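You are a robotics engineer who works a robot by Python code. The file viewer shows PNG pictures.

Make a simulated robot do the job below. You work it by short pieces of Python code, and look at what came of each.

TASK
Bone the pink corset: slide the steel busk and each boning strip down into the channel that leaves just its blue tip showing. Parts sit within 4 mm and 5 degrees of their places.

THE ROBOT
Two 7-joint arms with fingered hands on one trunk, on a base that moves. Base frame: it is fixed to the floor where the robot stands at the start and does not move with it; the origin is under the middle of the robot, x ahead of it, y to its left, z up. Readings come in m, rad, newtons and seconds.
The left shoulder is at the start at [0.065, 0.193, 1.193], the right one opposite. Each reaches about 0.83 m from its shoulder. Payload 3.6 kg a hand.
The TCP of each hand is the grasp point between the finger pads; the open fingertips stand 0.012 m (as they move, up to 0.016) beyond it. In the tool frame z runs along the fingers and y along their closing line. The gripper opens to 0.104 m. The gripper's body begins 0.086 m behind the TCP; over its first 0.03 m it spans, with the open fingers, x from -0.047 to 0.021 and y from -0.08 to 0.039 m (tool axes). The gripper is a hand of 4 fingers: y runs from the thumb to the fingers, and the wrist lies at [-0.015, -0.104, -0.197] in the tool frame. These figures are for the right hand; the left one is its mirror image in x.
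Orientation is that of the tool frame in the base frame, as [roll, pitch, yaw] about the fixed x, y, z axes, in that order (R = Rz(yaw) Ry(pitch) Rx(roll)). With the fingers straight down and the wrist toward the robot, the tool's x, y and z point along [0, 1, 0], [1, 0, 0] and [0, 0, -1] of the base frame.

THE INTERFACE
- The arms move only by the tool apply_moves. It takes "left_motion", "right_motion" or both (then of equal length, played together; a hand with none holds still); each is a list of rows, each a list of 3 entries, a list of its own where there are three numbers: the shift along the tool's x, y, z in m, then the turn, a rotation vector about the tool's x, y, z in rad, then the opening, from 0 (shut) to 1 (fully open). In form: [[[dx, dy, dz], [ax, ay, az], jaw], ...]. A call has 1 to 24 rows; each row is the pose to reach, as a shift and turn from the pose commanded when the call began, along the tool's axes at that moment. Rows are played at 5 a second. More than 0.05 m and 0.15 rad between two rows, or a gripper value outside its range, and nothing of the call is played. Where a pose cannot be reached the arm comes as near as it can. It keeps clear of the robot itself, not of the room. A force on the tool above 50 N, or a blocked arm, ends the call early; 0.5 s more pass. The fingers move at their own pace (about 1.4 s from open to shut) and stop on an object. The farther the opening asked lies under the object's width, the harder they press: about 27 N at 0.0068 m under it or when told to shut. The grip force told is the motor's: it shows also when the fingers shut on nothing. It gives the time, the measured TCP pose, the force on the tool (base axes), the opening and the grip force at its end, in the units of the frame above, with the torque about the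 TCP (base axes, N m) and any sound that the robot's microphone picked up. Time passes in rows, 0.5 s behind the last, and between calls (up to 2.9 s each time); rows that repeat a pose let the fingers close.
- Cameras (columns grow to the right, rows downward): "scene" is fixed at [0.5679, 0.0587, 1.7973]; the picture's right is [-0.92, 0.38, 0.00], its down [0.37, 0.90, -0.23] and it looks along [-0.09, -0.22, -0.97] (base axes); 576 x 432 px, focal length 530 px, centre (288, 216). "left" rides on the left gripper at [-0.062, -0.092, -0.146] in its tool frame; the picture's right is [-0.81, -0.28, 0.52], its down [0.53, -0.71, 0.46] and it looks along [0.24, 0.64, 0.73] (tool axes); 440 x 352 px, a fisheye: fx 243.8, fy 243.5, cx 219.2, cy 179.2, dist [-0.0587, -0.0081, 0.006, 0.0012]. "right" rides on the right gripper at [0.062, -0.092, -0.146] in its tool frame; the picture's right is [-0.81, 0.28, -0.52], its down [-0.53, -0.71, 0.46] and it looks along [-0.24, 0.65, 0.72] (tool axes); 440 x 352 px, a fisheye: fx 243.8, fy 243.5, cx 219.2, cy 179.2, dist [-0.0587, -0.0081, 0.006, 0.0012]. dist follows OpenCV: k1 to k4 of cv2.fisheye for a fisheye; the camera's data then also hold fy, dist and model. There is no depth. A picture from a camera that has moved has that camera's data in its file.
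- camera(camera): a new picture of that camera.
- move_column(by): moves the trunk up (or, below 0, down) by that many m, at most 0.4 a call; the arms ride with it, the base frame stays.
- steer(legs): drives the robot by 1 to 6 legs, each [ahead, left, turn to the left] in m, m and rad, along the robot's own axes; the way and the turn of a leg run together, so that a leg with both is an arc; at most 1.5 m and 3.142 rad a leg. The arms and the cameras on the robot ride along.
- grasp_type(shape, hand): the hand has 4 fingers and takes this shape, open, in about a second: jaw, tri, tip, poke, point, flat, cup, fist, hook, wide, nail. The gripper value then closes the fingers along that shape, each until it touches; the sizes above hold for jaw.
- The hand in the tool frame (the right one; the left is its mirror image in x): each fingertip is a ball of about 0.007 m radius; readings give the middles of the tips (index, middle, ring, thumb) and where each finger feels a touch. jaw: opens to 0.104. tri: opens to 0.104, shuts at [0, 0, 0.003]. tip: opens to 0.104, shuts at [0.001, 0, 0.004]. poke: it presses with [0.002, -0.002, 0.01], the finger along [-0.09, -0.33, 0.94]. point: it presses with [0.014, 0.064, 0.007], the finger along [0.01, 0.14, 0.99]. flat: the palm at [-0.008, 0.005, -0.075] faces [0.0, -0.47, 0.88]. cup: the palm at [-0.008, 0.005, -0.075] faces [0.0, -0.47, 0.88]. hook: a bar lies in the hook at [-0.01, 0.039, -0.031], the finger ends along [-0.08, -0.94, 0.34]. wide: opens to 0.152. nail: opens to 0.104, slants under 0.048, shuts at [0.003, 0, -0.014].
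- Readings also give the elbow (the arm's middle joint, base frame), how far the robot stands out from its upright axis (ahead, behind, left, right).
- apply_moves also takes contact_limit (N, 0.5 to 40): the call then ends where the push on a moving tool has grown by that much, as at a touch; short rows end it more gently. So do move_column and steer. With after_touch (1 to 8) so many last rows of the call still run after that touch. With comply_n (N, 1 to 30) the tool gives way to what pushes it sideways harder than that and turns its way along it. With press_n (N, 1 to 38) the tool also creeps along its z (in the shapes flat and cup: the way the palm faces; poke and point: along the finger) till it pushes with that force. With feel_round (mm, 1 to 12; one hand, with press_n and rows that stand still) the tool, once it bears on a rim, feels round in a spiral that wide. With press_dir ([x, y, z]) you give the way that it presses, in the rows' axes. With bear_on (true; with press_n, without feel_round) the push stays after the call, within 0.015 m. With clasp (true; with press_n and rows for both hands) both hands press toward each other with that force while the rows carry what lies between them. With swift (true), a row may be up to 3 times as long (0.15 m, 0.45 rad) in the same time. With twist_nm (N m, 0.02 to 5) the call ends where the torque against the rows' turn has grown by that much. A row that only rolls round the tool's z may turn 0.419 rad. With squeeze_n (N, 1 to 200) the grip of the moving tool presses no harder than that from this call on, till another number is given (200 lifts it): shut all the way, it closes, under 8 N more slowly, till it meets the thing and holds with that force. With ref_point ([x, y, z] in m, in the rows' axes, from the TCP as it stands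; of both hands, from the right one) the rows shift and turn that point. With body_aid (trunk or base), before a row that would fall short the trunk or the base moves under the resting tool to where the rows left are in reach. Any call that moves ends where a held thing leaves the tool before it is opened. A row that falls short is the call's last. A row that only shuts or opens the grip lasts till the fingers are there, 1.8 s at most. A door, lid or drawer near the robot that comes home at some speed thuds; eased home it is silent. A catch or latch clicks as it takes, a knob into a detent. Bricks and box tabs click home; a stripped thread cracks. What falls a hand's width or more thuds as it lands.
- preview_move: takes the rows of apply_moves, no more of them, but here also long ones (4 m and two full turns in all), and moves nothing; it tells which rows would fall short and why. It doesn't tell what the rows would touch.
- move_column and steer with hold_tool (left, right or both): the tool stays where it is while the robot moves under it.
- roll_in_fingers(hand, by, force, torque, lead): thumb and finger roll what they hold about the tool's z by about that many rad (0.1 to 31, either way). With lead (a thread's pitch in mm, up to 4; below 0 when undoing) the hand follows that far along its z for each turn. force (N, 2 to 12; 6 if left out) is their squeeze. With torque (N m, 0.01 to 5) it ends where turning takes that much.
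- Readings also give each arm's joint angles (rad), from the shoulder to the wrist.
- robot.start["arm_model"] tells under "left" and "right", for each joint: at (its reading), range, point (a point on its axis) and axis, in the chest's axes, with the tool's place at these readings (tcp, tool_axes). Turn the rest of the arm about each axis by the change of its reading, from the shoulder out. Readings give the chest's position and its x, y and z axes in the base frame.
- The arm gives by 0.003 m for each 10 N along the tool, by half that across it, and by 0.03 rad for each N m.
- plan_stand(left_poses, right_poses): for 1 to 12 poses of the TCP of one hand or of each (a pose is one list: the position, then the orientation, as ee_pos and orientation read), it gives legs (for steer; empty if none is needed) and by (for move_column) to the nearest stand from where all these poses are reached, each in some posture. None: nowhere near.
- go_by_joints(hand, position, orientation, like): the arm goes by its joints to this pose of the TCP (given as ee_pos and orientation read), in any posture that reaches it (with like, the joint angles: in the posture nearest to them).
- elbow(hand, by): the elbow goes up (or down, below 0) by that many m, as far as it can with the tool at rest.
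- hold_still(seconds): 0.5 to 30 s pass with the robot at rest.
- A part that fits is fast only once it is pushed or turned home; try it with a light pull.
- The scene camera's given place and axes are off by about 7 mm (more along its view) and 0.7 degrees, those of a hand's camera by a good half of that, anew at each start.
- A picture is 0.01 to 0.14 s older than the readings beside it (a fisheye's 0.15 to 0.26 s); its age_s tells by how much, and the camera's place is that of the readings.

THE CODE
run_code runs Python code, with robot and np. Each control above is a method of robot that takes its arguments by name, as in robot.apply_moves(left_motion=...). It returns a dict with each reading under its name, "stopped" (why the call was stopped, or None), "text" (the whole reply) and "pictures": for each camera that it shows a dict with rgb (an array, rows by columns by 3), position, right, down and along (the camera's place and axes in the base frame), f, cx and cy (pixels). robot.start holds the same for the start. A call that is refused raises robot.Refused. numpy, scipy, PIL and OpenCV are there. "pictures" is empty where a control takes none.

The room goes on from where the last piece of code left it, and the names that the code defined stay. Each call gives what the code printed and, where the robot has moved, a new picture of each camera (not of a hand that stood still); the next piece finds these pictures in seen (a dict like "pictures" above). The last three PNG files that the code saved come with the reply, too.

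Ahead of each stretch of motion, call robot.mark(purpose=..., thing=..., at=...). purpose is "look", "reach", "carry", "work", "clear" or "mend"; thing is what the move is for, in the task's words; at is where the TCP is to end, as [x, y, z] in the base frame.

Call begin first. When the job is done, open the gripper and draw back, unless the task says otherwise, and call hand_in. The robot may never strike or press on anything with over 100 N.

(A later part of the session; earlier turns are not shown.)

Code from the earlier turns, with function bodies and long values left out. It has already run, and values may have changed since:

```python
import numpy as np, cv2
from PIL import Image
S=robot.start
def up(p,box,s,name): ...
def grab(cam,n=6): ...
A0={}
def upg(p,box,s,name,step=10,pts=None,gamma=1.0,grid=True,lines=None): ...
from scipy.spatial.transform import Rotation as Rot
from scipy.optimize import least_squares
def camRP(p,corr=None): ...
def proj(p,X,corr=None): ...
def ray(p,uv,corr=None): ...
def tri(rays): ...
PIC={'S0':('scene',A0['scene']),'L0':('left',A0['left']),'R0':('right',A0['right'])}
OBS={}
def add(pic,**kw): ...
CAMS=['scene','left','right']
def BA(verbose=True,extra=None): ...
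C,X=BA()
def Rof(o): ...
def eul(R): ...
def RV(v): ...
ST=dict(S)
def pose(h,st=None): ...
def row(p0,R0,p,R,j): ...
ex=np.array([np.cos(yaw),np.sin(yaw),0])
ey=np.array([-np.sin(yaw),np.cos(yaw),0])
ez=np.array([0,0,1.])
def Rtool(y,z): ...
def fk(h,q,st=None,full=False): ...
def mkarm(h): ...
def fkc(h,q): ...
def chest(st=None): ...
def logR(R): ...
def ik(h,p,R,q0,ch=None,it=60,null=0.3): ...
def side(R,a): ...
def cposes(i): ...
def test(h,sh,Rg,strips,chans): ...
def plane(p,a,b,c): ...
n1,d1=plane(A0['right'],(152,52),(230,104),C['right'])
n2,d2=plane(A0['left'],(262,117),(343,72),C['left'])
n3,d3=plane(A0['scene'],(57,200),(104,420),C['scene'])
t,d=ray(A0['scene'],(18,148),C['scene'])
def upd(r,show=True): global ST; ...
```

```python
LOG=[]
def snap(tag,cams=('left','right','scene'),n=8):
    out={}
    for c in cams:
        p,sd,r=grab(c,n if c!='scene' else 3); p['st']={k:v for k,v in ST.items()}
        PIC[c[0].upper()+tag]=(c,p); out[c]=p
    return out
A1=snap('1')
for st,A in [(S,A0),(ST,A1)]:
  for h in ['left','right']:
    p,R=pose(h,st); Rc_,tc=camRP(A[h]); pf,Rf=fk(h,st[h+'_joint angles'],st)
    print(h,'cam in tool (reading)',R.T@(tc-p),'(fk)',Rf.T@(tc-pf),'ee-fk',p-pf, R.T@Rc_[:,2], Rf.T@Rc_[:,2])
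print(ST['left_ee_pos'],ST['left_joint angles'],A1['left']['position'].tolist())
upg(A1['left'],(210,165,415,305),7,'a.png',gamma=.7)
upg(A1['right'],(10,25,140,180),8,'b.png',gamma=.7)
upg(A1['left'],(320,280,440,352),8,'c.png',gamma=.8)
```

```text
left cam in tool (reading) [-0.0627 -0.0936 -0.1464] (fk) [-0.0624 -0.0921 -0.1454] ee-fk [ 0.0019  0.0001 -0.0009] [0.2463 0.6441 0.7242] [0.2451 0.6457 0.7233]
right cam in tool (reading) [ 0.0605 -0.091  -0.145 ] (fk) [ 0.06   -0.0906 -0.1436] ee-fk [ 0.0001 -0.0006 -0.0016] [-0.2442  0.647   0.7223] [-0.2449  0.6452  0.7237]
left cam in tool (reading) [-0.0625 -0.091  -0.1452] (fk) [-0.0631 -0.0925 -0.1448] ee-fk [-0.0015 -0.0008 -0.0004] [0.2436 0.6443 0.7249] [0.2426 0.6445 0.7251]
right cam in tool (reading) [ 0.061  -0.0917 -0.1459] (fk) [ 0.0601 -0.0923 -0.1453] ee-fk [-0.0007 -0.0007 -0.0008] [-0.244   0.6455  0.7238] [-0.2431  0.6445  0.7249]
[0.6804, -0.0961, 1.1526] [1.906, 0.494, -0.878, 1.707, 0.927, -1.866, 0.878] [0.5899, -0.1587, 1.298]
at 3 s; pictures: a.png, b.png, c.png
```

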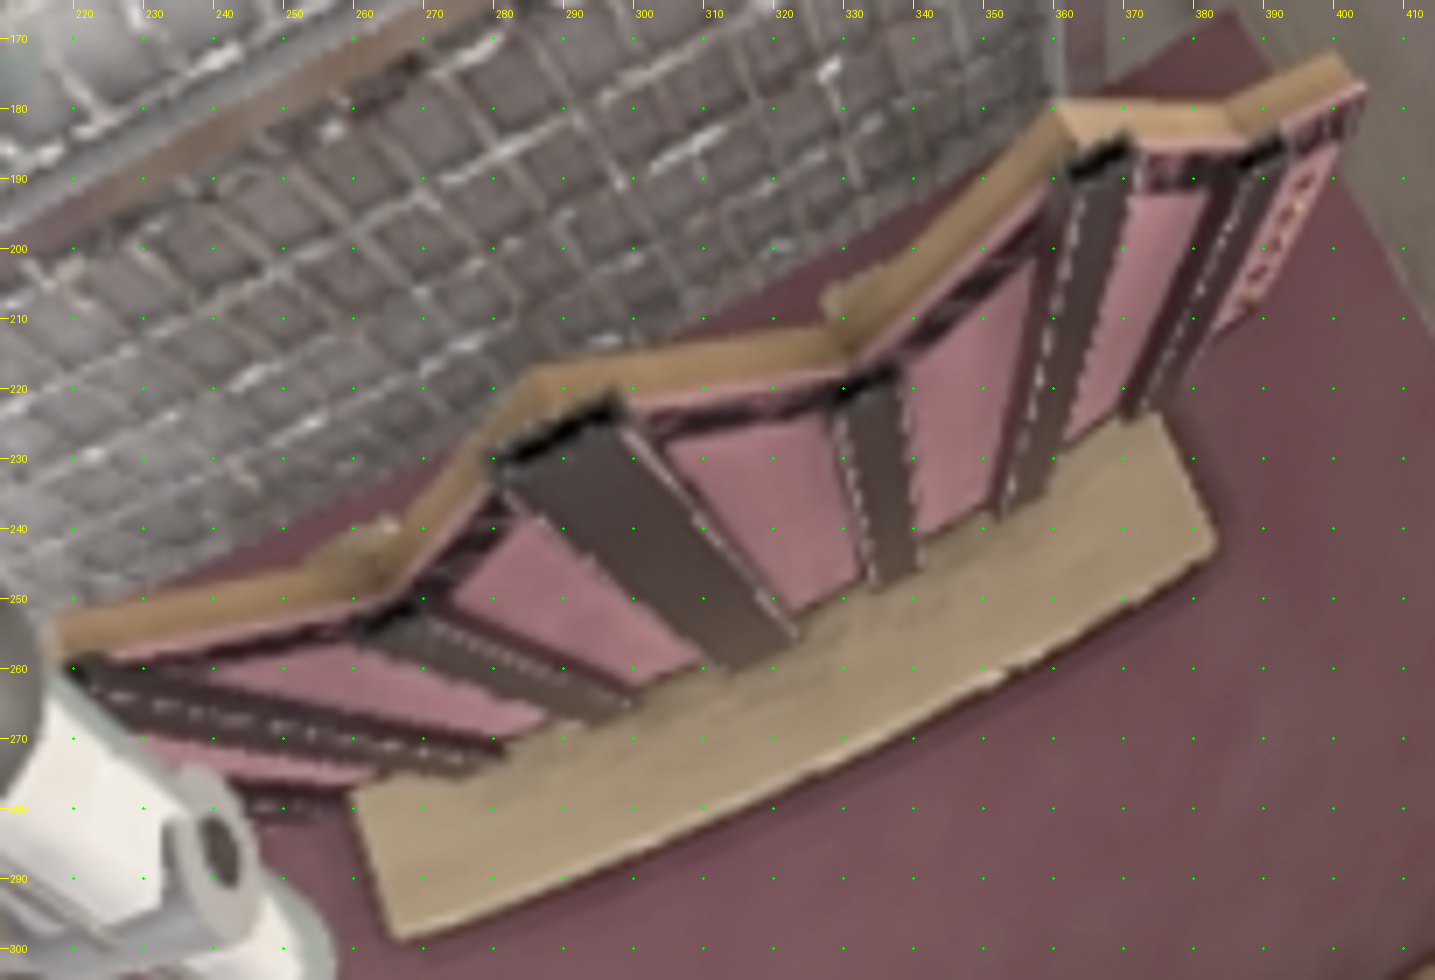

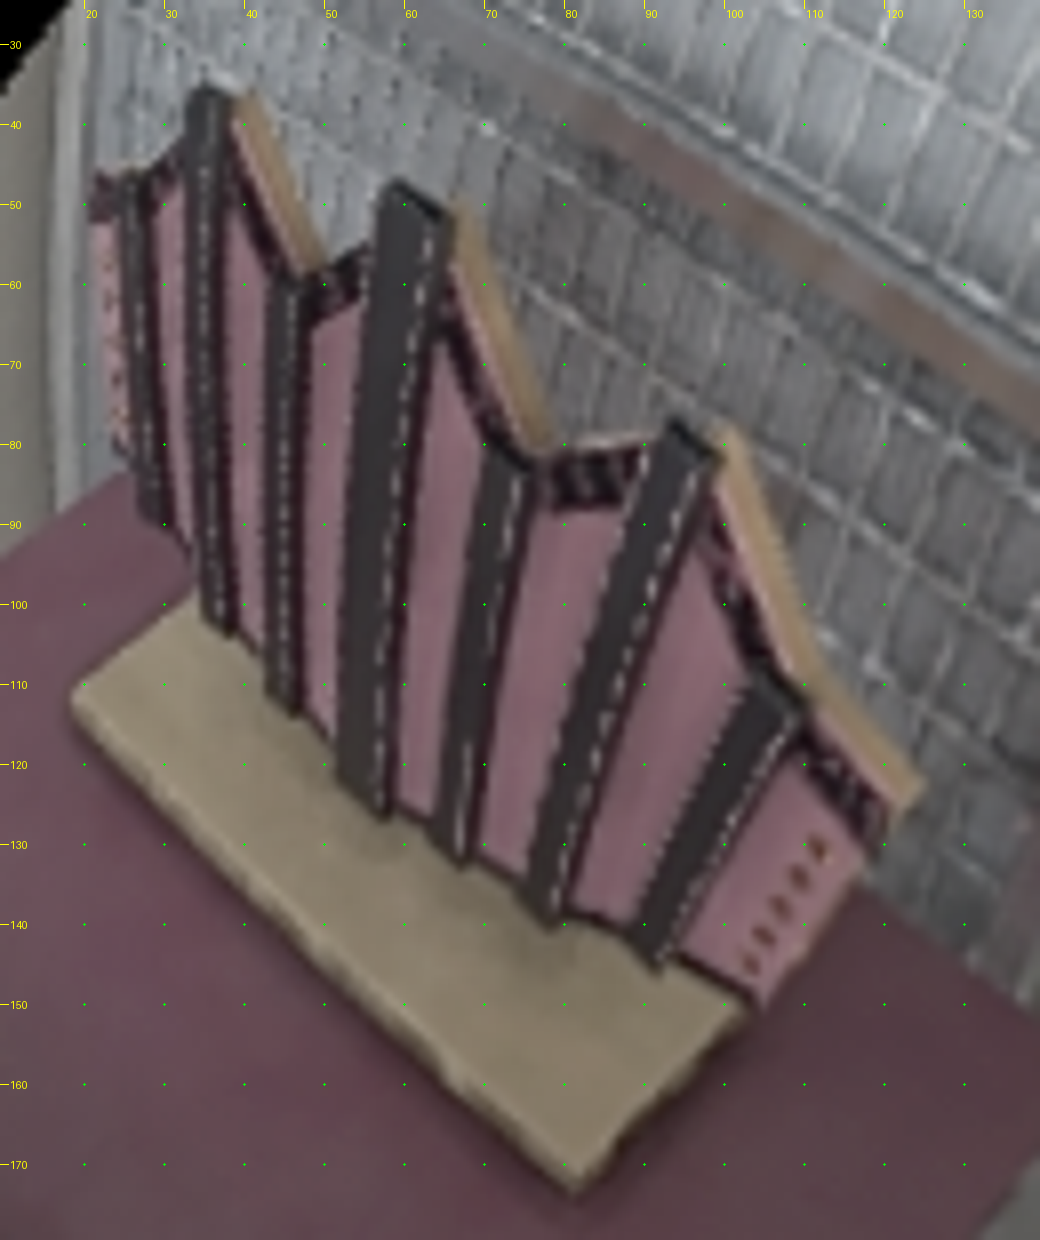

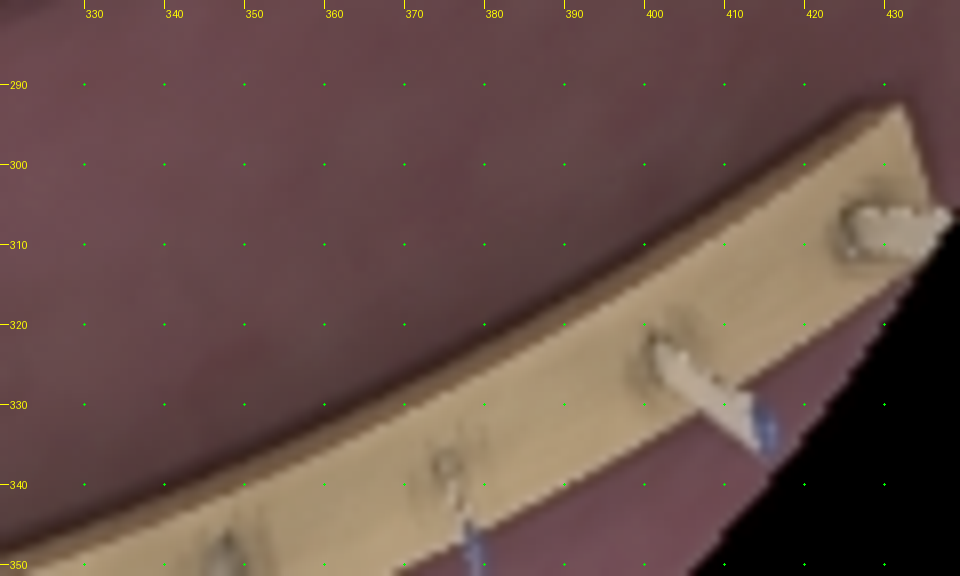

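```python
add('L1',m3=(289.3,226.7),m2=(265,253),m4=(333.5,219.3),m5=(366.7,187.5),m6=(389.7,186.8),e3=(318,258.3),e2=(297,267),e4=(337.8,247.7),e5=(355.7,236.3),e1=(279,274),
    pNL=(266,298.5),pNR=(383,242),rFR=(432.3,292.3),b6=(425.7,308.3),b5=(401.3,323.5),b4=(375.2,337.5),t5=(415,333.5))
add('R1',m0=(26.3,46),m1=(36,35.8),m2=(45.5,59.3),m3=(62,49.5),m4=(73.5,81),m5=(96,79.3),m6=(107,110),e0=(28,89.7),e1=(36,102.8),e2=(44.3,112.7),e3=(54.5,124.8),e4=(65.3,131.3),e5=(76.8,138.8),e6=(90,144.3),pNL=(18.5,111),pNR=(81.5,171))
C,X=BA()
def rect(pn,o,a,b,ra,rb,res=0.00025,gamma=.7):
    c,p=PIC[pn]; u=np.arange(ra[0],ra[1],res); v=np.arange(rb[0],rb[1],res); uu,vv=np.meshgrid(u,v)
    Pw=o+uu[...,None]*a+vv[...,None]*b; q=proj(p,Pw.reshape(-1,3),C[c]).reshape(*uu.shape,2).astype(np.float32)
    im=cv2.remap(p.get('f32',p['rgb'].astype(np.float32)),q[...,0],q[...,1],cv2.INTER_CUBIC)
    return (255*(np.clip(im,0,255)/255)**gamma).astype(np.uint8)
o=X['m3']-0.0035*ex
ims=[rect(k,o,-ey,-ez,(-.22,.22),(-.02,.25),.0005) for k in ['L0','R0','L1','R1']]
Image.fromarray(np.vstack([np.hstack(ims[:2]),np.hstack(ims[2:])])).save('a.png')
for i in range(7):
    d=X[f'm{i}']-X['m3']; e=X[f'e{i}']-X['m3']; print(i,np.array([d@ex,d@ey,d@ez]),np.array([e@ex,e@ey,e@ez]),np.degrees(np.arctan2((d-e)@ey,(d-e)@ez)).round(2))
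print(A1['right']['position']-A0['right']['position'],A1['left']['position']-A0['left']['position'])
```

```text
scene [-0.0036  0.008   0.0043  0.0009 -0.0115  0.0029]
left [ 0.0013 -0.0021 -0.0004 -0.0007 -0.0027  0.006 ]
right [-0.0011  0.0014 -0.0027 -0.0027 -0.0012  0.0048]
TFR [ 0.8158 -0.3936  0.7358] {'S0': [-0.0, -0.1], 'R0': [-0.1, -0.0]}
b0 [0.4962 0.0723 0.7834] {'S0': [0.4, 0.4], 'R0': [-0.1, -0.0], 'L0': [0.4, -0.5]}
b1 [0.4917 0.0124 0.783 ] {'S0': [-0.0, -0.1], 'R0': [0.1, -0.0], 'L0': [-0.2, 0.1]}
b2 [ 0.4862 -0.0477  0.7829] {'S0': [-0.1, -0.6], 'R0': [0.2, -0.1], 'L0': [-0.7, 0.3]}
b3 [ 0.4806 -0.1073  0.7835] {'S0': [0.2, -0.1], 'R0': [0.3, -0.1], 'L0': [-0.2, 0.1]}
b4 [ 0.4764 -0.1679  0.7814] {'S0': [-0.1, 0.3], 'R0': [0.2, 0.0], 'L1': [0.3, 0.3]}
b5 [ 0.4712 -0.2282  0.783 ] {'S0': [0.0, 0.3], 'R0': [0.1, -0.0], 'L1': [0.2, 0.1]}
b6 [ 0.465  -0.2892  0.7845] {'S0': [0.2, 0.3], 'R0': [-0.1, -0.1], 'L1': [0.4, -0.2]}
e0 [0.7191 0.0093 0.8194] {'S0': [-0.0, 0.3], 'R0': [-0.5, -0.2], 'L0': [0.8, 0.1], 'R1': [0.5, -0.2]}
e1 [ 0.716  -0.0363  0.7968] {'S0': [-0.1, 0.0], 'R0': [-0.1, 0.5], 'L0': [0.5, -0.2], 'L1': [-0.9, 0.5], 'R1': [0.6, -0.1]}
e2 [ 0.712  -0.0791  0.7894] {'S0': [0.1, 0.3], 'R0': [-0.3, 0.4], 'L0': [0.2, -0.4], 'L1': [0.2, 0.2], 'R1': [0.3, -0.4]}
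e3 [ 0.708  -0.1271  0.7774] {'S0': [-0.1, 0.2], 'R0': [0.0, 0.3], 'L0': [-0.0, 0.0], 'L1': [0.3, 0.2], 'R1': [0.1, -0.4]}
e4 [ 0.7042 -0.1746  0.7895] {'S0': [0.1, -0.7], 'R0': [-0.7, 0.1], 'L0': [-0.1, 0.2], 'L1': [-0.3, -0.3], 'R1': [0.3, -0.2]}
e5 [ 0.7018 -0.219   0.7959] {'S0': [0.2, -0.8], 'R0': [-1.1, -0.0], 'L0': [-0.4, -0.3], 'L1': [-0.4, -0.2], 'R1': [0.3, 0.1]}
e6 [ 0.698  -0.2644  0.8172] {'S0': [0.1, -0.9], 'R0': [-0.8, -0.2], 'L0': [-0.8, 0.1], 'R1': [0.4, 0.0]}
m0 [0.7249 0.0349 0.9525] {'S0': [0.1, 0.3], 'R0': [0.1, -0.1], 'L0': [0.2, -0.3], 'R1': [-0.2, 0.3]}
m1 [ 0.7222 -0.0113  1.0006] {'S0': [-0.3, -0.0], 'R0': [-0.2, -0.3], 'L0': [0.2, 0.1], 'R1': [-0.1, 0.1]}
m2 [ 0.7153 -0.0709  0.9607] {'S0': [0.0, -0.1], 'R0': [0.4, 0.3], 'L0': [-0.3, -0.0], 'L1': [-0.2, 0.4], 'R1': [0.2, 0.0]}
m3 [ 0.7114 -0.1279  1.0132] {'S0': [-0.1, 0.2], 'R0': [0.1, 0.1], 'L0': [0.3, -0.1], 'L1': [-0.1, 0.1], 'R1': [-0.0, 0.1]}
m4 [ 0.706  -0.1839  0.9608] {'S0': [0.2, 0.2], 'R0': [0.8, -0.0], 'L0': [0.6, 0.1], 'L1': [-0.6, 0.2], 'R1': [0.4, 0.1]}
m5 [ 0.7018 -0.2428  1.002 ] {'S0': [0.3, 0.4], 'R0': [0.4, 0.2], 'L0': [0.4, -0.0], 'L1': [-0.2, -0.1], 'R1': [0.1, -0.1]}
m6 [ 0.6973 -0.289   0.9531] {'S0': [0.6, 0.7], 'R0': [0.7, -1.2], 'L0': [0.5, 0.5], 'L1': [0.1, -0.2], 'R1': [0.6, 0.3]}
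pNL [0.6838 0.0257 0.7497] {'S0': [-0.4, -0.1], 'R0': [-0.5, 0.1], 'L0': [-0.2, -0.7], 'L1': [-0.2, 0.8], 'R1': [0.1, 0.4]}
pNR [ 0.658  -0.2716  0.7579] {'S0': [-0.3, -0.1], 'R0': [0.3, 0.4], 'L0': [-0.1, 0.3], 'L1': [0.1, 0.7], 'R1': [0.2, -0.7]}
rFR [ 0.4862 -0.3153  0.7838] {'S0': [-0.2, -0.2], 'R0': [-0.1, 0.0], 'L1': [-0.2, 0.1]}
rNL [0.4762 0.0991 0.7859] {'S0': [-0.0, 0.0], 'R0': [-0.4, 0.0], 'L0': [0.0, -0.2]}
rNR [ 0.4412 -0.3105  0.7853] {'S0': [-0.2, -0.2], 'R0': [-0.3, 0.0]}
t0 [0.496  0.0703 0.9179] {'S0': [-0.1, 0.2], 'R0': [-0.8, -0.0], 'L0': [0.3, -0.3]}
t1 [0.4909 0.0089 0.9532] {'S0': [0.1, -0.1], 'R0': [-0.7, 0.1], 'L0': [-0.1, -0.6]}
t2 [ 0.4856 -0.0499  0.8835] {'S0': [0.1, -0.0], 'R0': [-0.5, 0.1], 'L0': [-0.1, -0.4]}
t3 [ 0.4816 -0.1038  0.9836] {'S0': [-0.4, -0.2], 'R0': [-0.5, 0.0]}
t4 [ 0.4764 -0.1656  0.885 ] {'S0': [-0.2, -0.1], 'R0': [-0.3, 0.0]}
t5 [ 0.4713 -0.2246  0.9193] {'S0': [-0.1, 0.0], 'R0': [-0.0, 0.0], 'L1': [0.1, 0.0]}
t6 [ 0.4649 -0.2915  0.954 ] {'S0': [-0.0, -0.0], 'R0': [-0.0, -0.0]}
0 [ 0.0004  0.1633 -0.0607] [-0.0032  0.1373 -0.1938] 11.05
1 [ 0.0015  0.1171 -0.0127] [-0.0027  0.0917 -0.2165] 7.1
2 [-0.0006  0.0571 -0.0525] [-0.0033  0.0486 -0.2238] 2.82
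3 [0. 0. 0.] [-0.0034  0.0005 -0.2358] -0.11
4 [-0.0008 -0.0563 -0.0524] [-0.0033 -0.0472 -0.2238] -3.03
5 [-0.0003 -0.1154 -0.0112] [-0.0023 -0.0916 -0.2173] -6.58
6 [-0.0011 -0.1617 -0.0601] [-0.0024 -0.1372 -0.196 ] -10.25
[ 0.1088 -0.2006  0.0006] [ 0.1101 -0.2014 -0.0013]
at 3 s; pictures: a.png
```

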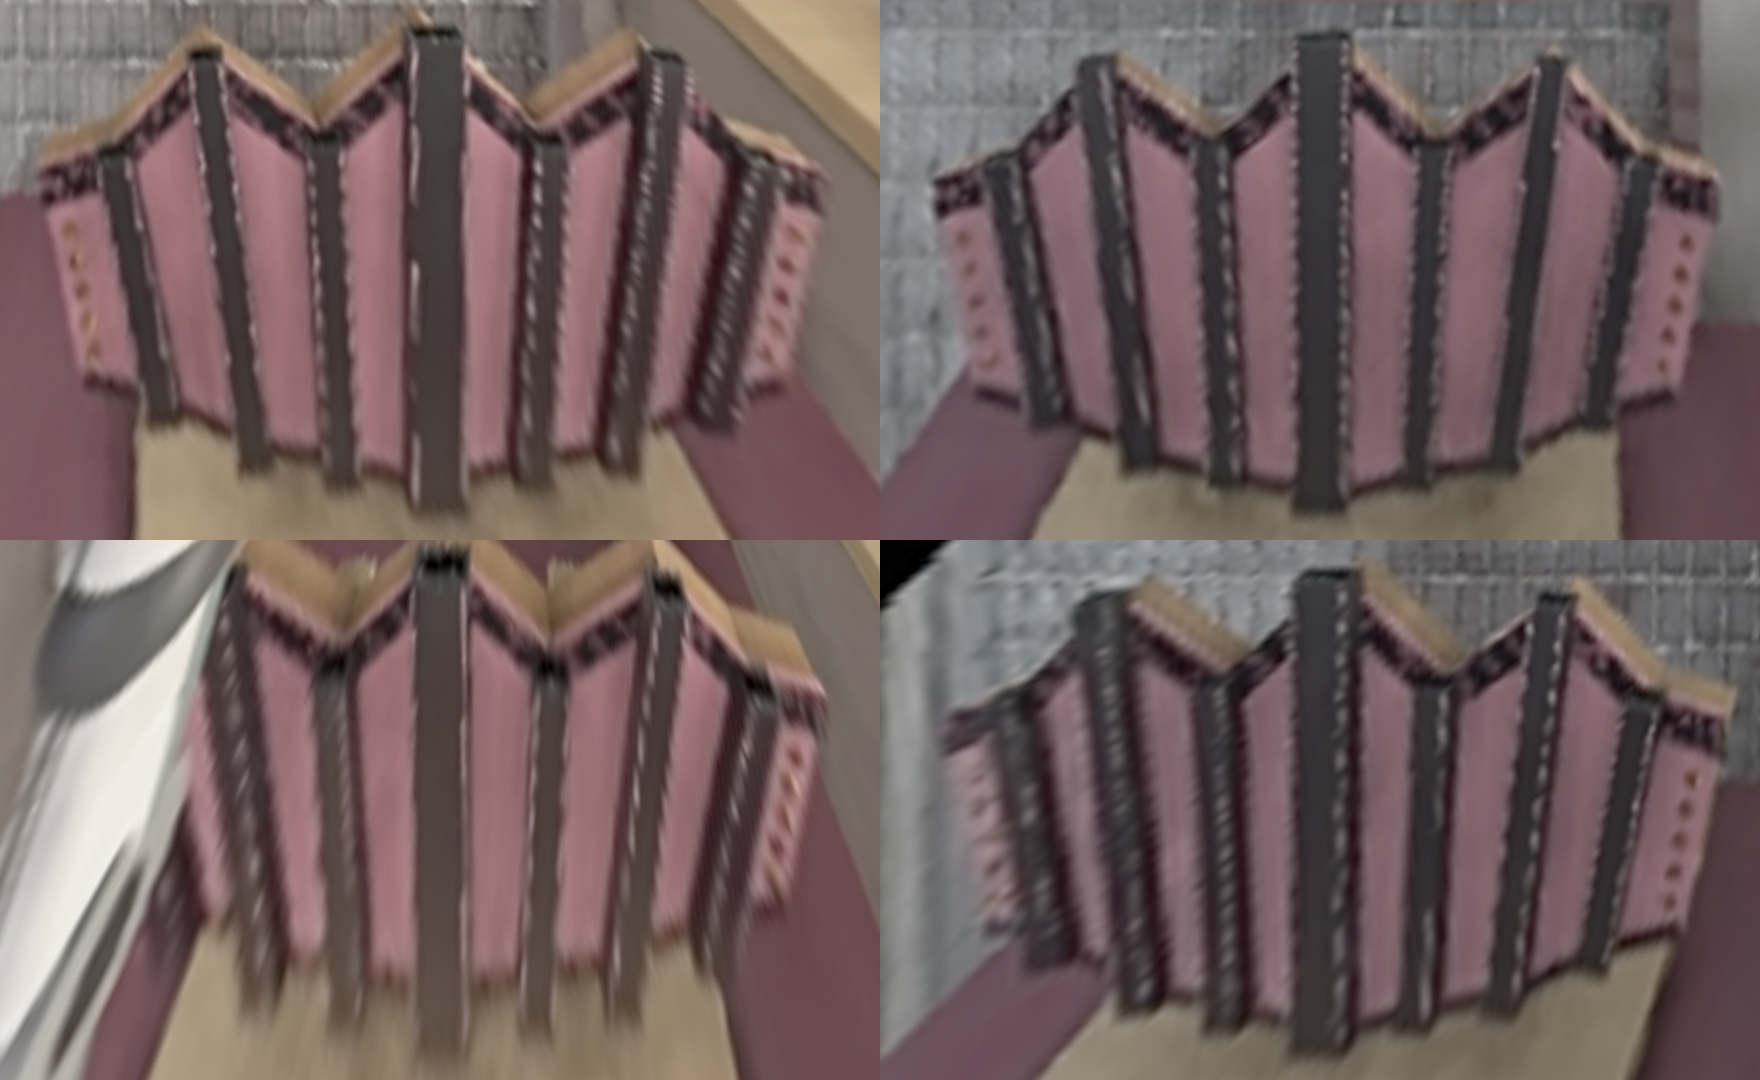

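```python
from scipy.interpolate import CubicSpline, PchipInterpolator
CMD={'p':np.array([.6822,-.0958,1.153]),'R':Rof([-3.1405,0,1.571]),'j':1.0}
def smooth(t): return t*t*(3-2*t)
def trap(n,a=.3):
    t=np.arange(1,n+1)/n; v=1/(1-a)
    return np.where(t<a,v*t*t/(2*a),np.where(t>1-a,1-v*(1-t)**2/(2*a),v*(t-a/2)))
def bez(P,s):
    P=[np.array(p,float) for p in P]
    while len(P)>1: P=[(1-s)*a+s*b for a,b in zip(P[:-1],P[1:])]
    return P[0]
def path(ctrl,R1,j1,n,rs=(0,1),js=(0,1),start=None):
    c=start or CMD
    P=[c['p']]+[np.array(p,float) for p in ctrl]
    ss=np.linspace(0,1,400); B=np.array([bez(P,s) for s in ss]); al=np.r_[0,np.cumsum(np.linalg.norm(np.diff(B,axis=0),axis=1))]+1e-9*ss; al/=al[-1]
    w=Rot.from_matrix(c['R'].T@R1).as_rotvec(); out=[]
    for s in trap(n):
        p=np.array([np.interp(s,al,B[:,k]) for k in range(3)])
        a=np.clip((s-rs[0])/(rs[1]-rs[0]),0,1); b=np.clip((s-js[0])/(js[1]-js[0]),0,1)
        out.append((p,c['R']@RV(w*a),c['j']+(j1-c['j'])*b))
    return out
def rows(P): return [row(CMD['p'],CMD['R'],p,R,j) for p,R,j in P]
def steps(P):
    Q=[(CMD['p'],CMD['R'],0)]+list(P)
    return max(np.linalg.norm(a[0]-b[0]) for a,b in zip(Q,Q[1:])),max(np.linalg.norm(logR(a[1].T@b[1])) for a,b in zip(Q,Q[1:]))
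def brief(r):
    p,R=pose('left',r)
    print('t',r['time'],'stopped',r['stopped'],'| ee',p,'err',p-CMD['p'],'rot err',np.degrees(logR(R@CMD['R'].T)).round(2))
    print('  F',r['left_wrist_force'],'M',r['left_moment'],'w',r['left_width'],'grip',r['left_grip_force'],'tips',r['left_fingertips'],'q',r['left_joint angles'])
    known=('time:','left_ee','left_ori','left_wrist','left_mom','left_wid','left_grip','left_sh','left_fingertips','left_joint','left_elb','right_','trunk','robot x','stands','chest')
    for l in r['text'].split('\n'):
        if not l.startswith(known): print('  >',l)
def play(P,**kw):
    r=robot.apply_moves(left_motion=rows(P),**kw); upd(r,False)
    CMD.update(p=np.array(P[-1][0]),R=P[-1][1],j=P[-1][2]); brief(r); LOG.append((dict(CMD),{k:v for k,v in r.items() if k!='pictures'})); return r
def prev(P):
    print(steps(P),robot.preview_move(left_motion=rows(P))['text'])
yaw=np.radians(-4.85)
ex=np.array([np.cos(yaw),np.sin(yaw),0]); ey=np.array([-np.sin(yaw),np.cos(yaw),0]); RgL=Rtool(-ey,-ez); Rc=Rtool(ex,-ez)
tgt=X['t3']+[0,0,.03]
P=path([[.52,-.10,1.14],tgt+[0,0,.08],tgt],RgL,.3,18,rs=(0,.92),js=(0,.8))
prev(P)
robot.mark(purpose='reach',thing='steel busk',at=tgt.tolist())
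r=upd(robot.grasp_type(shape='tri',hand='left'),False); brief(r)
```

```text
(np.float64(0.02192250839225604), np.float64(0.14282684117368583)) every row is in reach
left fingertips at the last pose, as now bent (base frame): [[0.47, -0.161, 1.01], [0.486, -0.164, 1.009], [0.503, -0.166, 1.013], [0.485, -0.045, 1.011]]
t 3.6 stopped None | ee [ 0.6802 -0.096   1.1528] err [-0.002  -0.0002 -0.0002] rot err [ 0.   -0.03  0.06]
  F [-0.4, -0.4, 0.3] M [0.01, -0.02, 0.02] w 0.1022 grip 0.0 tips [[-0.0074, 0.0585, 0.0033], [0.0097, 0.0582, 0.0042], [0.0256, -0.0073, -0.0521], [-0.0006, -0.059, 0.0018]] q [1.906, 0.494, -0.878, 1.707, 0.927, -1.866, 0.878]
at 4 s; pictures: scene
```

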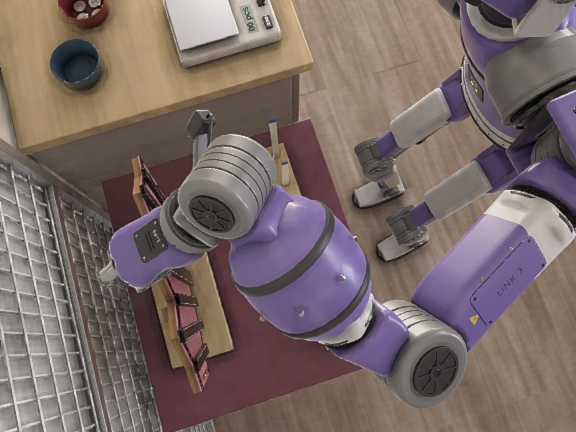

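```python
r=play(P)
A2=snap('2')
print(A2['left']['position'], camRP(A2['left'])[1]-CMD['R']@np.array([-.062,-.092,-.146])-CMD['p'])
print(fk('left',ST['left_joint angles'])[0]-CMD['p'],ST['chest position'])
names=[k for k in X]
upg(A2['left'],(0,0,440,352),3,'a.png',step=20,pts=proj(A2['left'],np.array([X[k] for k in names]),C['left']))
```

```text
t 7.7 stopped None | ee [ 0.482  -0.106   1.0126] err [ 0.0004 -0.0022 -0.001 ] rot err [-0.04 -0.05  0.04]
  F [-0.2, 0.4, 0.2] M [-0.02, 0.01, 0.02] w 0.04 grip 0.0 tips [[-0.009, 0.0393, 0.0037], [0.0091, 0.0235, 0.0035], [0.0246, -0.0077, -0.0549], [-0.0006, -0.0231, 0.0029]] q [1.363, 0.827, -0.689, 2.169, 1.707, -1.529, -0.48]
  > left joints allow a turn about the tool's z of: [2.967, -0.873]
[ 0.4282 -0.008   1.1597] [ 0.0006 -0.0011  0.0001]
[ 0.0011 -0.0012 -0.0008] [0.1569, -0.2013, 1.2006]
at 8 s; pictures: scene, left, a.png
```

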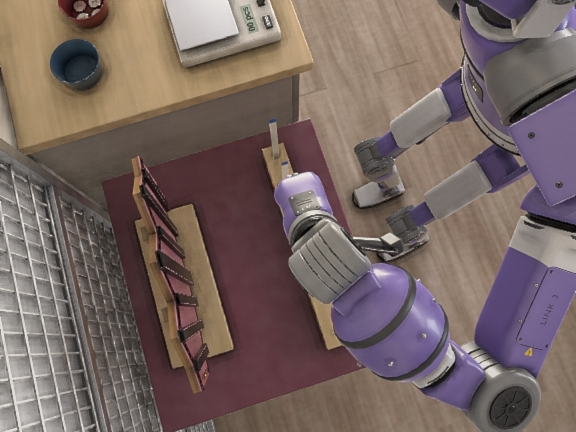

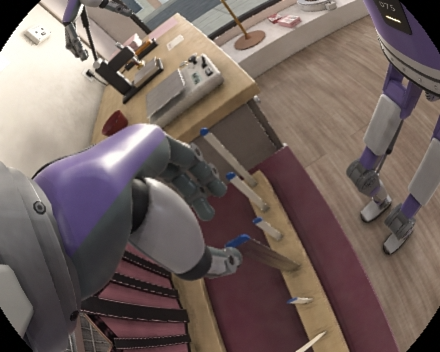

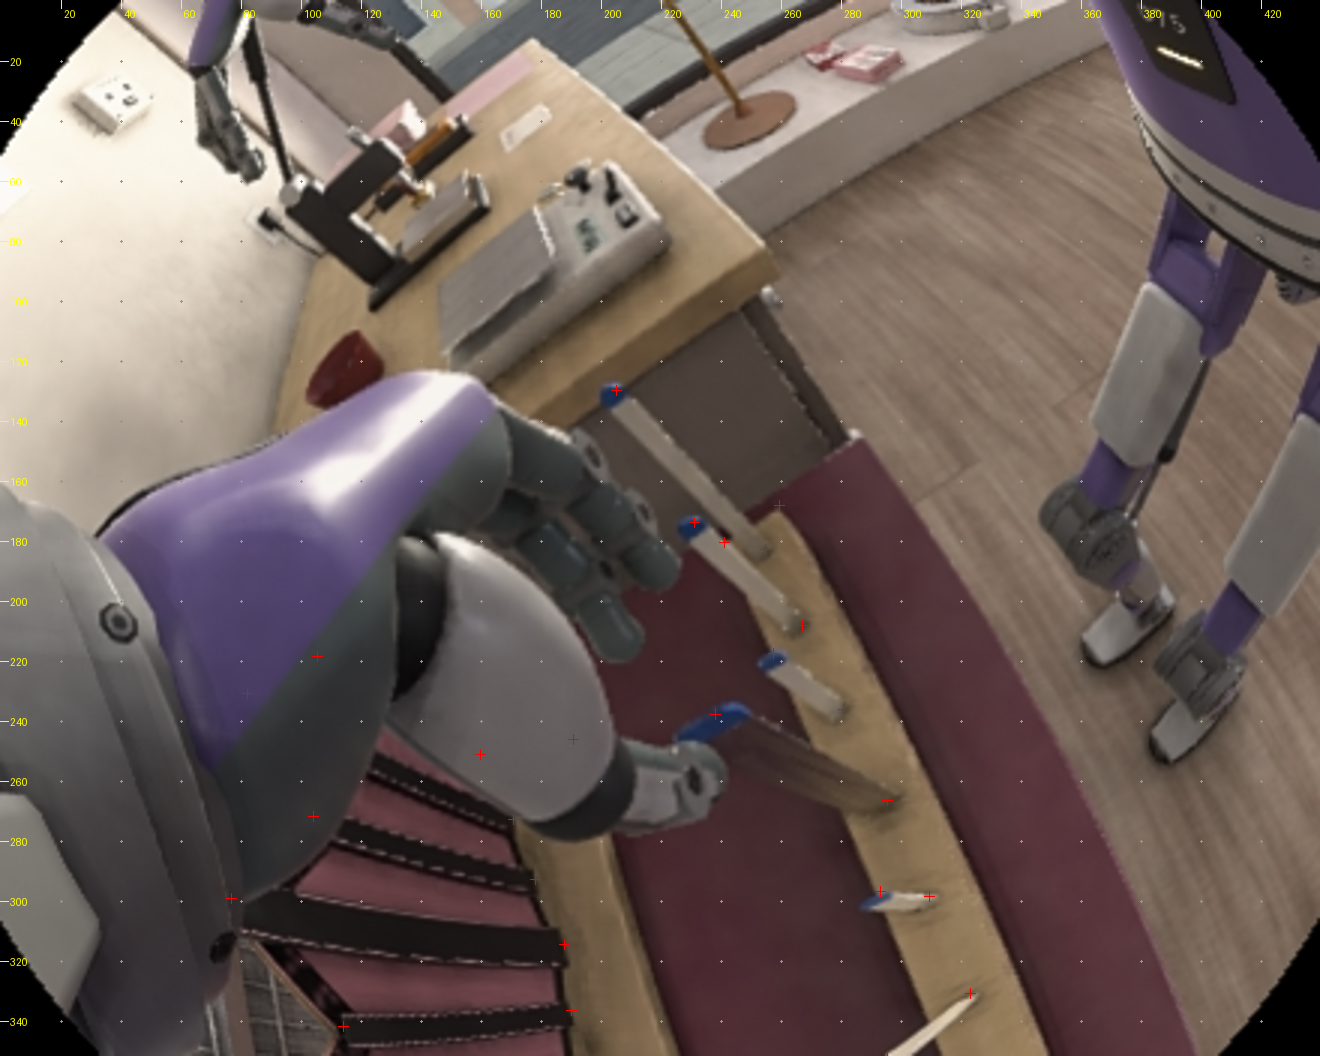

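```python
upg(A2['left'],(190,115,345,352),6,'a.png',gamma=.8)
upg(A2['left'],(100,240,220,352),8,'b.png',gamma=.7)
upg(A2['right'],(0,140,100,270),8,'c.png',gamma=.8)
print(r['text'])
```

```text
time: 7.7
left_ee_pos: [0.482, -0.106, 1.0126]
left_orientation: [3.141, -0.001, -0.084]
left_wrist_force: [-0.2, 0.4, 0.2]
left_moment: [-0.02, 0.01, 0.02]
left_width: 0.04
left_grip_force: 0.0
left_shape: tri
left_fingertips: [[-0.009, 0.0393, 0.0037], [0.0091, 0.0235, 0.0035], [0.0246, -0.0077, -0.0549], [-0.0006, -0.0231, 0.0029]]
left_joint angles: [1.363, 0.827, -0.689, 2.169, 1.707, -1.529, -0.48]
left_elbow: [0.3636, 0.2098, 1.0691]
right_ee_pos: [0.4976, -0.4907, 1.1483]
right_orientation: [-3.14, -0.001, 1.571]
right_wrist_force: [0.5, -0.2, -0.2]
right_moment: [0.0, 0.01, -0.03]
right_width: 0.1038
right_grip_force: 0.0
right_shape: jaw
right_fingertips: [[0.0057, 0.0571, 0.0042], [-0.011, 0.059, 0.0045], [-0.0279, 0.0593, 0.0002], [-0.0004, -0.0588, 0.002]]
right_joint angles: [1.424, 1.285, -0.227, 2.335, -1.698, 1.834, -2.316]
right_elbow: [0.2685, -0.6897, 1.1632]
left joints allow a turn about the tool's z of: [2.967, -0.873]
trunk travel left (down, up): [-0.425, 0.111]
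robot x, y, heading: [0.1111, -0.2009, -0.002]
stands out: [0.465, 0.26, 0.486, 0.565]
chest position: [0.1569, -0.2013, 1.2006]
chest axes: [[0.898, 0.0012, -0.4401], [-0.0014, 1.0, 0.0], [0.4401, 0.0006, 0.898]]
at 8 s; pictures: a.png, b.png, c.png
```

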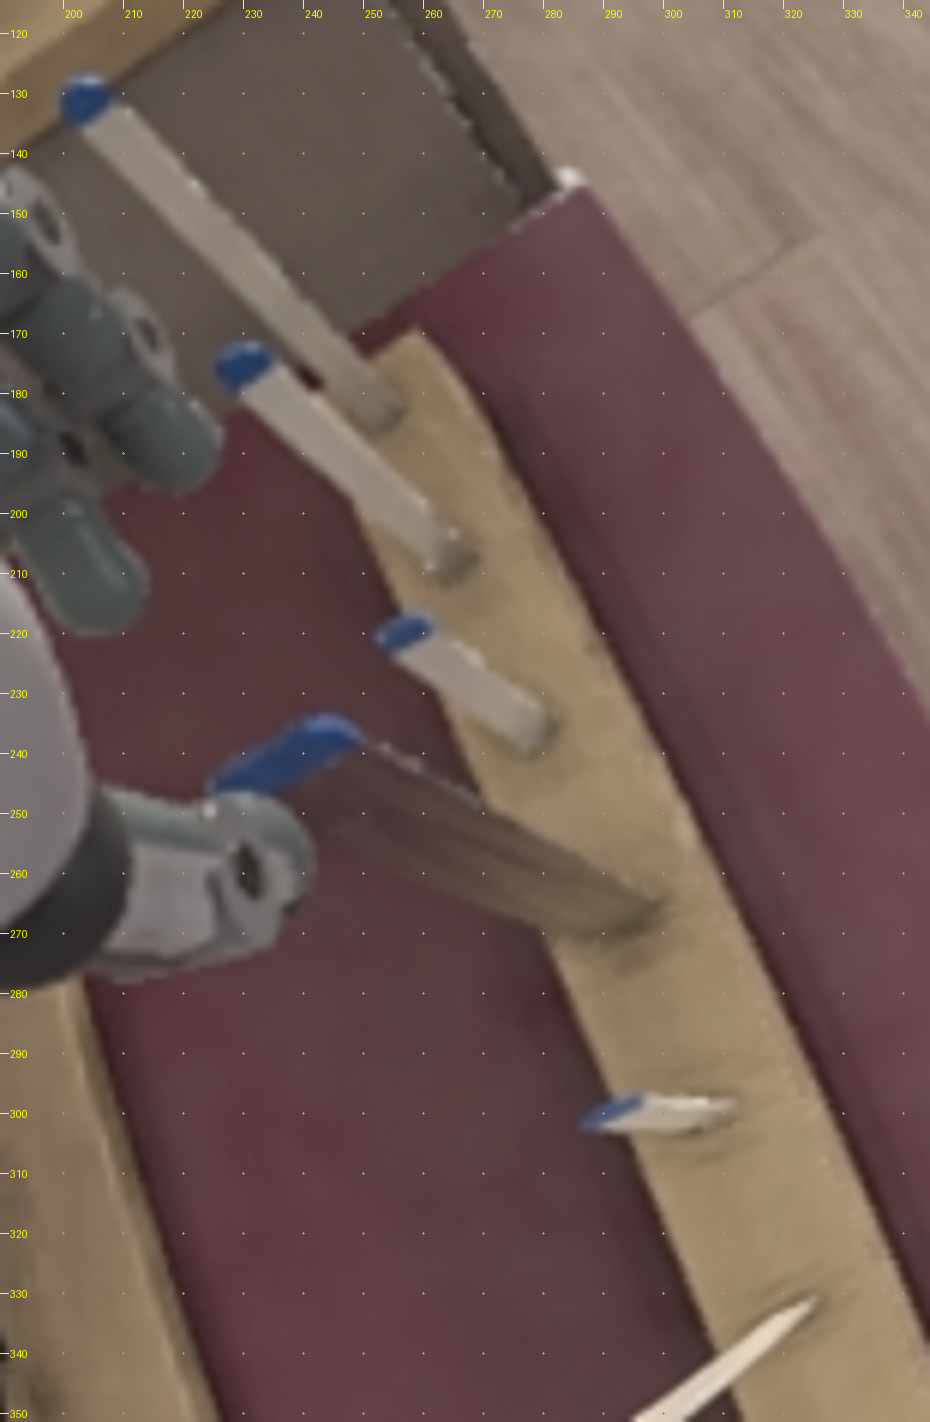

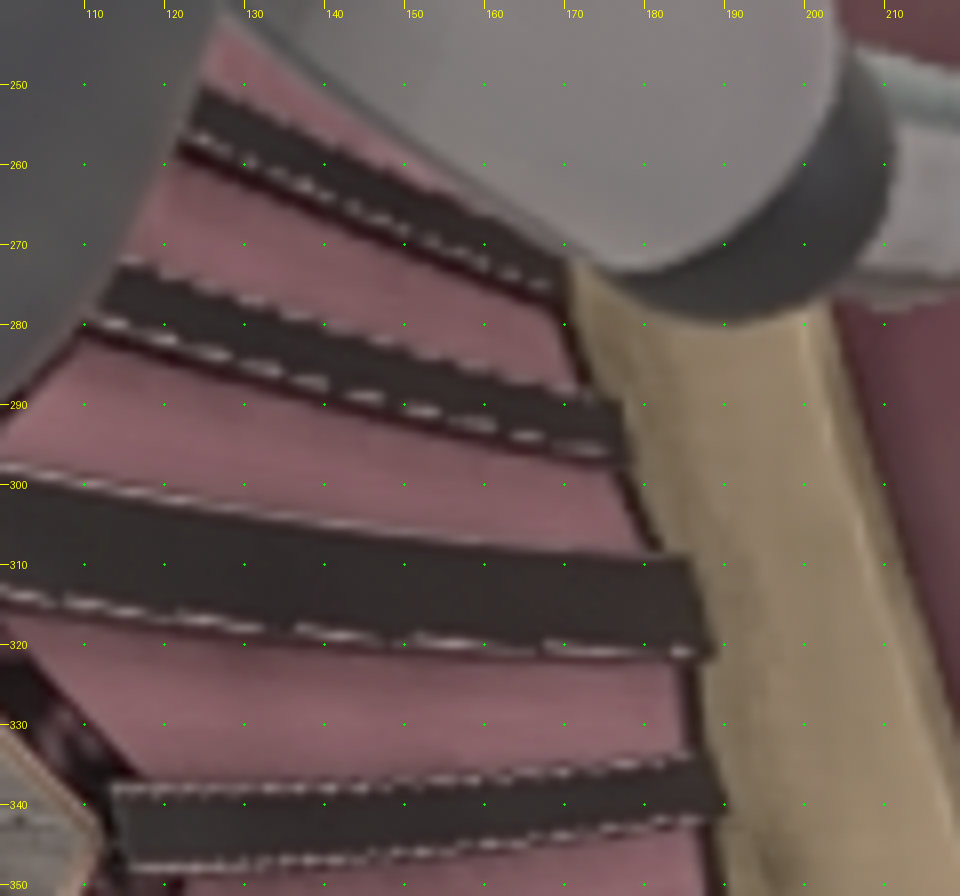

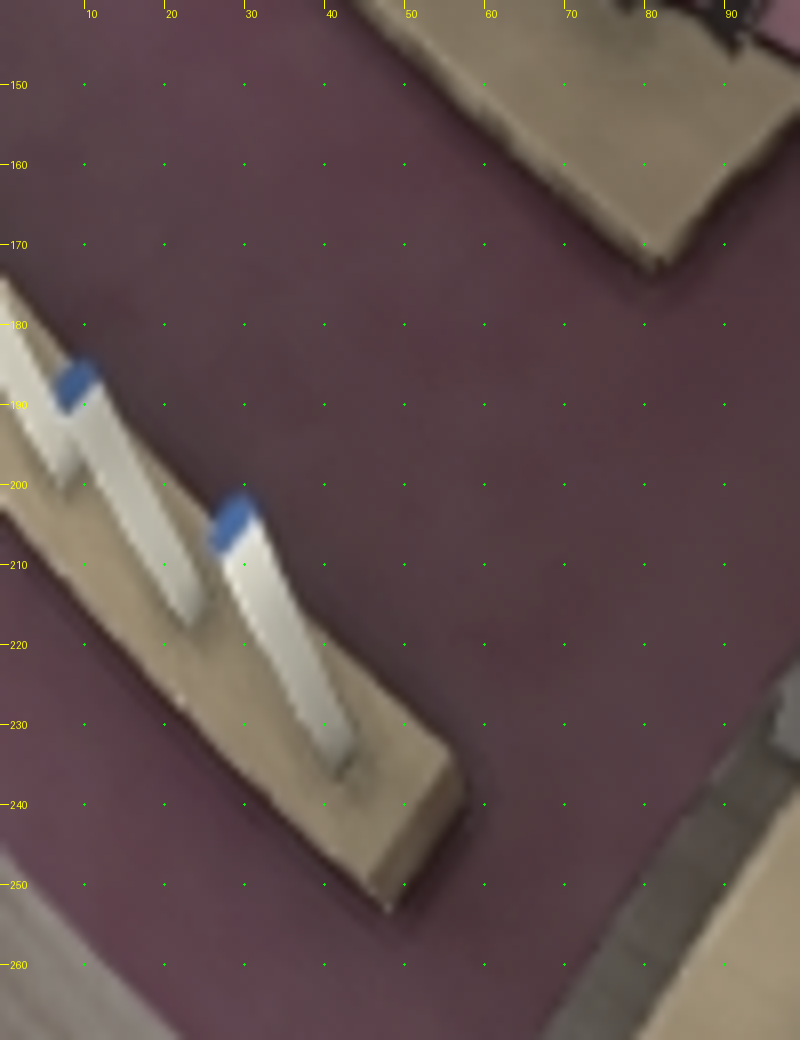

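```python
add('L2',t6=(203.6,131),t5=(230,175.3),t4=(256.8,219.7),t3=(237,241),t2=(291.5,300),b6=(253.5,183.5),b5=(265,208.5),b4=(279.5,237),b3=(293.5,268.5),b2=(308.5,300.3),b1=(324,332),rNR=(258.7,169),
    e4=(177.8,293),e3=(187,315),e2=(189.3,338),TNR=(287,145))
add('S0',TNR=(309.5,117.5))
add('R2',t5=(9,187.7),t6=(28.5,204.8),b5=(24,215.8),b6=(42.3,234.5),b4=(8.3,198),rFR=(55.7,233),rNR=(45.3,249.5),pNR=(81.5,171))
del OBS['m6']['R0']; del OBS['pNL']; del OBS['pNR']
def ctot(C,pn): return C[PIC[pn][0]]+C.get(pn,0)
def BA(verbose=True):
    names=[k for k in OBS if len(OBS[k])>=2]
    pics=[q for q in PIC if q[0]!='S' and sum(q in OBS[k] for k in names)>0]
    X0=np.array([tri([ray(PIC[q][1],uv) for q,uv in OBS[k].items()]) for k in names])
    sig={'scene':np.array([.004,.004,.007,.007,.007,.007]),'left':np.array([.0025]*3+[.004]*3),'right':np.array([.0025]*3+[.004]*3)}
    keys=CAMS+pics; nc=6*len(keys)
    idx={q:[i for i,k in enumerate(names) if q in OBS[k]] for q in PIC}; obs={q:np.array([OBS[names[i]][q] for i in ii]) for q,ii in idx.items()}
    def res(x):
        C={c:x[6*i:6*i+6] for i,c in enumerate(keys)}; Xa=x[nc+1:].reshape(-1,3); r=[]; yw=x[nc]
        for q,(c,p) in PIC.items():
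            if idx[q]: r.append(((proj(p,Xa[idx[q]],ctot(C,q))-obs[q])/.4).ravel())
        for c in CAMS: r.append(C[c]/sig[c])
        for c in pics: r.append(C[c]/np.array([.0007]*3+[.0015]*3))
        D=dict(zip(names,Xa)); Rz=RV([0,0,yw]); L=lambda a,b:(D[a]-D[b])@Rz
        for i in range(7):
            r.append((L(f'b{i}','b3')-(3-i)*L('b0','b6')*[1,1,0]/6)/.0004)
            r.append([L(f'm{i}','m3')[0]/.0002,(L(f'e{i}','m3')[0]+.0035)/.0007])
        for i in range(3):
            r.append((L(f'm{i}','m3')-L(f'm{6-i}','m3')*[1,-1,1])/.0003); r.append((L(f'e{i}','m3')-L(f'e{6-i}','m3')*[1,-1,1])/.0005)
        r.append([L('e3','m3')[1]/.0003])
        return np.concatenate(r)
    s=least_squares(res,np.r_[np.zeros(nc),yaw,X0.ravel()],loss='soft_l1',f_scale=2.)
    C={c:s.x[6*i:6*i+6] for i,c in enumerate(keys)}; X=dict(zip(names,s.x[nc+1:].reshape(-1,3)))
    if verbose:
        print('yaw',np.degrees(s.x[nc]))
        for c in keys: print(c,C[c])
        for k in sorted(names): print(k,X[k],{q:np.round(proj(PIC[q][1],X[k],ctot(C,q))[0]-uv,1).tolist() for q,uv in OBS[k].items()})
    return C,X,s.x[nc]
C,X,yw=BA()
tips=np.array(ST['left_fingertips'])
print(proj(A2['left'],CMD['p']+tips@CMD['R'].T,ctot(C,'L2')))
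```

```text
yaw -4.587971339795327
scene [-0.0069  0.0093  0.0046  0.0016 -0.0097  0.0002]
left [ 0.0002 -0.0046  0.0011 -0.0041 -0.0016  0.0053]
right [ 0.0004  0.0011 -0.0011  0.0015 -0.0023  0.0039]
L0 [ 0.0005 -0.0002  0.0003  0.0008 -0.      0.0008]
R0 [-0.0001  0.0001 -0.0002 -0.0004 -0.0015  0.0006]
L1 [-0.0008  0.     -0.0004 -0.0011 -0.0009 -0.0007]
R1 [-0.     -0.0001  0.      0.0006  0.0001  0.0001]
L2 [ 0.0002 -0.0001  0.0002 -0.0003  0.0007  0.0006]
R2 [ 0.0002  0.0001  0.0001  0.0001  0.001  -0.0001]
TFR [ 0.8168 -0.3913  0.7382] {'S0': [-0.0, -0.0], 'R0': [-0.0, -0.0]}
TNR [ 0.3607 -0.3621  0.7281] {'L2': [-0.0, 0.0], 'S0': [0.0, -0.0]}
b0 [0.4976 0.0724 0.7856] {'S0': [0.3, 0.6], 'R0': [0.0, -0.2], 'L0': [0.2, -0.2]}
b1 [0.4925 0.0125 0.7856] {'S0': [0.3, -0.2], 'R0': [0.0, -0.1], 'L0': [-0.1, 0.6], 'L2': [-1.6, 0.3]}
b2 [ 0.4878 -0.0475  0.7856] {'S0': [-0.1, -0.6], 'R0': [0.2, -0.3], 'L0': [-0.7, 0.5], 'L2': [0.0, -0.2]}
b3 [ 0.4827 -0.1077  0.7857] {'S0': [-0.1, -0.3], 'R0': [0.7, -0.2], 'L0': [-0.1, -0.1], 'L2': [0.5, -0.9]}
b4 [ 0.4779 -0.1676  0.7856] {'S0': [0.0, -0.1], 'R0': [0.3, -0.2], 'L1': [0.4, 0.5], 'L2': [0.1, -0.1], 'R2': [0.1, 0.1]}
b5 [ 0.4729 -0.2279  0.7858] {'S0': [0.1, -0.0], 'R0': [0.3, -0.0], 'L1': [0.3, 0.1], 'L2': [1.0, 0.2], 'R2': [0.2, -0.1]}
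b6 [ 0.4675 -0.2884  0.7859] {'S0': [0.1, 0.5], 'R0': [-0.0, -0.3], 'L1': [0.1, -0.3], 'L2': [0.3, 0.3], 'R2': [0.2, -0.3]}
e0 [0.7206 0.01   0.8203] {'S0': [-0.2, 0.6], 'R0': [-0.4, 0.0], 'L0': [0.5, 0.2], 'R1': [0.3, -0.0]}
e1 [ 0.717  -0.0355  0.7986] {'S0': [-0.2, 0.2], 'R0': [-0.0, 0.6], 'L0': [0.3, -0.1], 'L1': [-1.0, 0.4], 'R1': [0.3, -0.1]}
e2 [ 0.7132 -0.0784  0.7908] {'S0': [-0.0, 0.4], 'R0': [-0.2, 0.6], 'L0': [0.1, -0.3], 'L1': [0.2, 0.1], 'R1': [0.1, -0.3], 'L2': [-0.0, -0.4]}
e3 [ 0.7093 -0.1265  0.7788] {'S0': [-0.1, 0.2], 'R0': [0.2, 0.5], 'L0': [-0.1, 0.1], 'L1': [0.5, 0.1], 'R1': [-0.2, -0.3], 'L2': [-0.2, 0.4]}
e4 [ 0.7055 -0.1743  0.7907] {'S0': [0.0, -0.9], 'R0': [-0.5, 0.4], 'L0': [-0.1, 0.2], 'L1': [-0.0, -0.5], 'R1': [-0.0, 0.1], 'L2': [-0.6, 0.5]}
e5 [ 0.7026 -0.2178  0.7986] {'S0': [0.4, -0.9], 'R0': [-1.0, -0.1], 'L0': [-0.3, -0.3], 'L1': [-0.3, -0.1], 'R1': [-0.3, 0.0]}
e6 [ 0.6987 -0.2632  0.8202] {'S0': [0.3, -1.2], 'R0': [-0.6, -0.3], 'L0': [-0.6, -0.1], 'R1': [-0.2, -0.1]}
m0 [0.7259 0.0349 0.9541] {'S0': [0.1, 0.0], 'R0': [0.4, -0.1], 'L0': [0.0, -0.3], 'R1': [-0.3, 0.3]}
m1 [ 0.7224 -0.0112  1.0028] {'S0': [0.3, -0.6], 'R0': [-0.1, -0.4], 'L0': [0.3, 0.1], 'R1': [-0.4, 0.0]}
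m2 [ 0.7174 -0.0703  0.9612] {'S0': [-0.3, 0.1], 'R0': [0.6, 0.4], 'L0': [-0.7, 0.0], 'L1': [-0.0, 0.0], 'R1': [0.2, 0.1]}
m3 [ 0.713  -0.1268  1.0143] {'S0': [-0.0, 0.4], 'R0': [0.1, -0.1], 'L0': [0.0, -0.0], 'L1': [-0.1, 0.4], 'R1': [-0.3, -0.1]}
m4 [ 0.7084 -0.1832  0.9612] {'S0': [-0.1, 0.3], 'R0': [0.9, 0.0], 'L0': [0.4, 0.1], 'L1': [-0.5, 0.0], 'R1': [0.3, 0.2]}
m5 [ 0.7038 -0.2422  1.0027] {'S0': [0.3, 0.2], 'R0': [0.5, 0.2], 'L0': [0.4, -0.1], 'L1': [0.1, -0.0], 'R1': [-0.1, -0.1]}
m6 [ 0.7    -0.2884  0.9541] {'S0': [0.1, 0.6], 'L0': [0.3, 0.1], 'L1': [0.1, -0.5], 'R1': [0.6, 0.1]}
rFR [ 0.4882 -0.3138  0.7877] {'S0': [-0.0, -0.3], 'R0': [-0.0, -0.3], 'L1': [-0.3, 0.3], 'R2': [0.3, 0.2]}
rNL [0.4775 0.0987 0.7878] {'S0': [-0.1, -0.0], 'R0': [-0.2, 0.0], 'L0': [0.0, 0.0]}
rNR [ 0.4435 -0.3103  0.7859] {'S0': [-0.3, -0.1], 'R0': [-0.1, 0.2], 'L2': [-0.0, 0.0], 'R2': [-0.2, -0.0]}
t0 [0.4977 0.0699 0.9188] {'S0': [-0.2, 0.2], 'R0': [-0.5, -0.0], 'L0': [0.3, -0.0]}
t1 [0.4927 0.0087 0.954 ] {'S0': [0.0, -0.1], 'R0': [-0.4, 0.1], 'L0': [-0.1, -0.3]}
t2 [ 0.4878 -0.0496  0.8848] {'S0': [-0.1, 0.2], 'R0': [-0.2, -0.2], 'L0': [-0.3, -0.3], 'L2': [0.2, -0.5]}
t3 [ 0.4832 -0.1039  0.9839] {'S0': [-0.2, -0.3], 'R0': [-0.4, 0.1], 'L2': [-0.1, 0.1]}
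t4 [ 0.4782 -0.1653  0.8852] {'S0': [-0.1, 0.0], 'R0': [-0.3, 0.1], 'L2': [-0.1, -0.1]}
t5 [ 0.4731 -0.2247  0.9194] {'S0': [0.0, -0.0], 'R0': [0.1, 0.2], 'L1': [0.0, -0.2], 'L2': [0.0, 0.0], 'R2': [-0.2, -0.2]}
t6 [ 0.4673 -0.2913  0.9546] {'S0': [-0.0, 0.0], 'R0': [0.1, -0.2], 'L2': [-0.1, 0.1], 'R2': [-0.2, 0.3]}
[[217.984  187.4471]
 [205.4043 213.0869]
 [144.2414 232.2458]
 [232.2067 257.6207]]
at 8 s; pictures: none, as the robot has not moved
```

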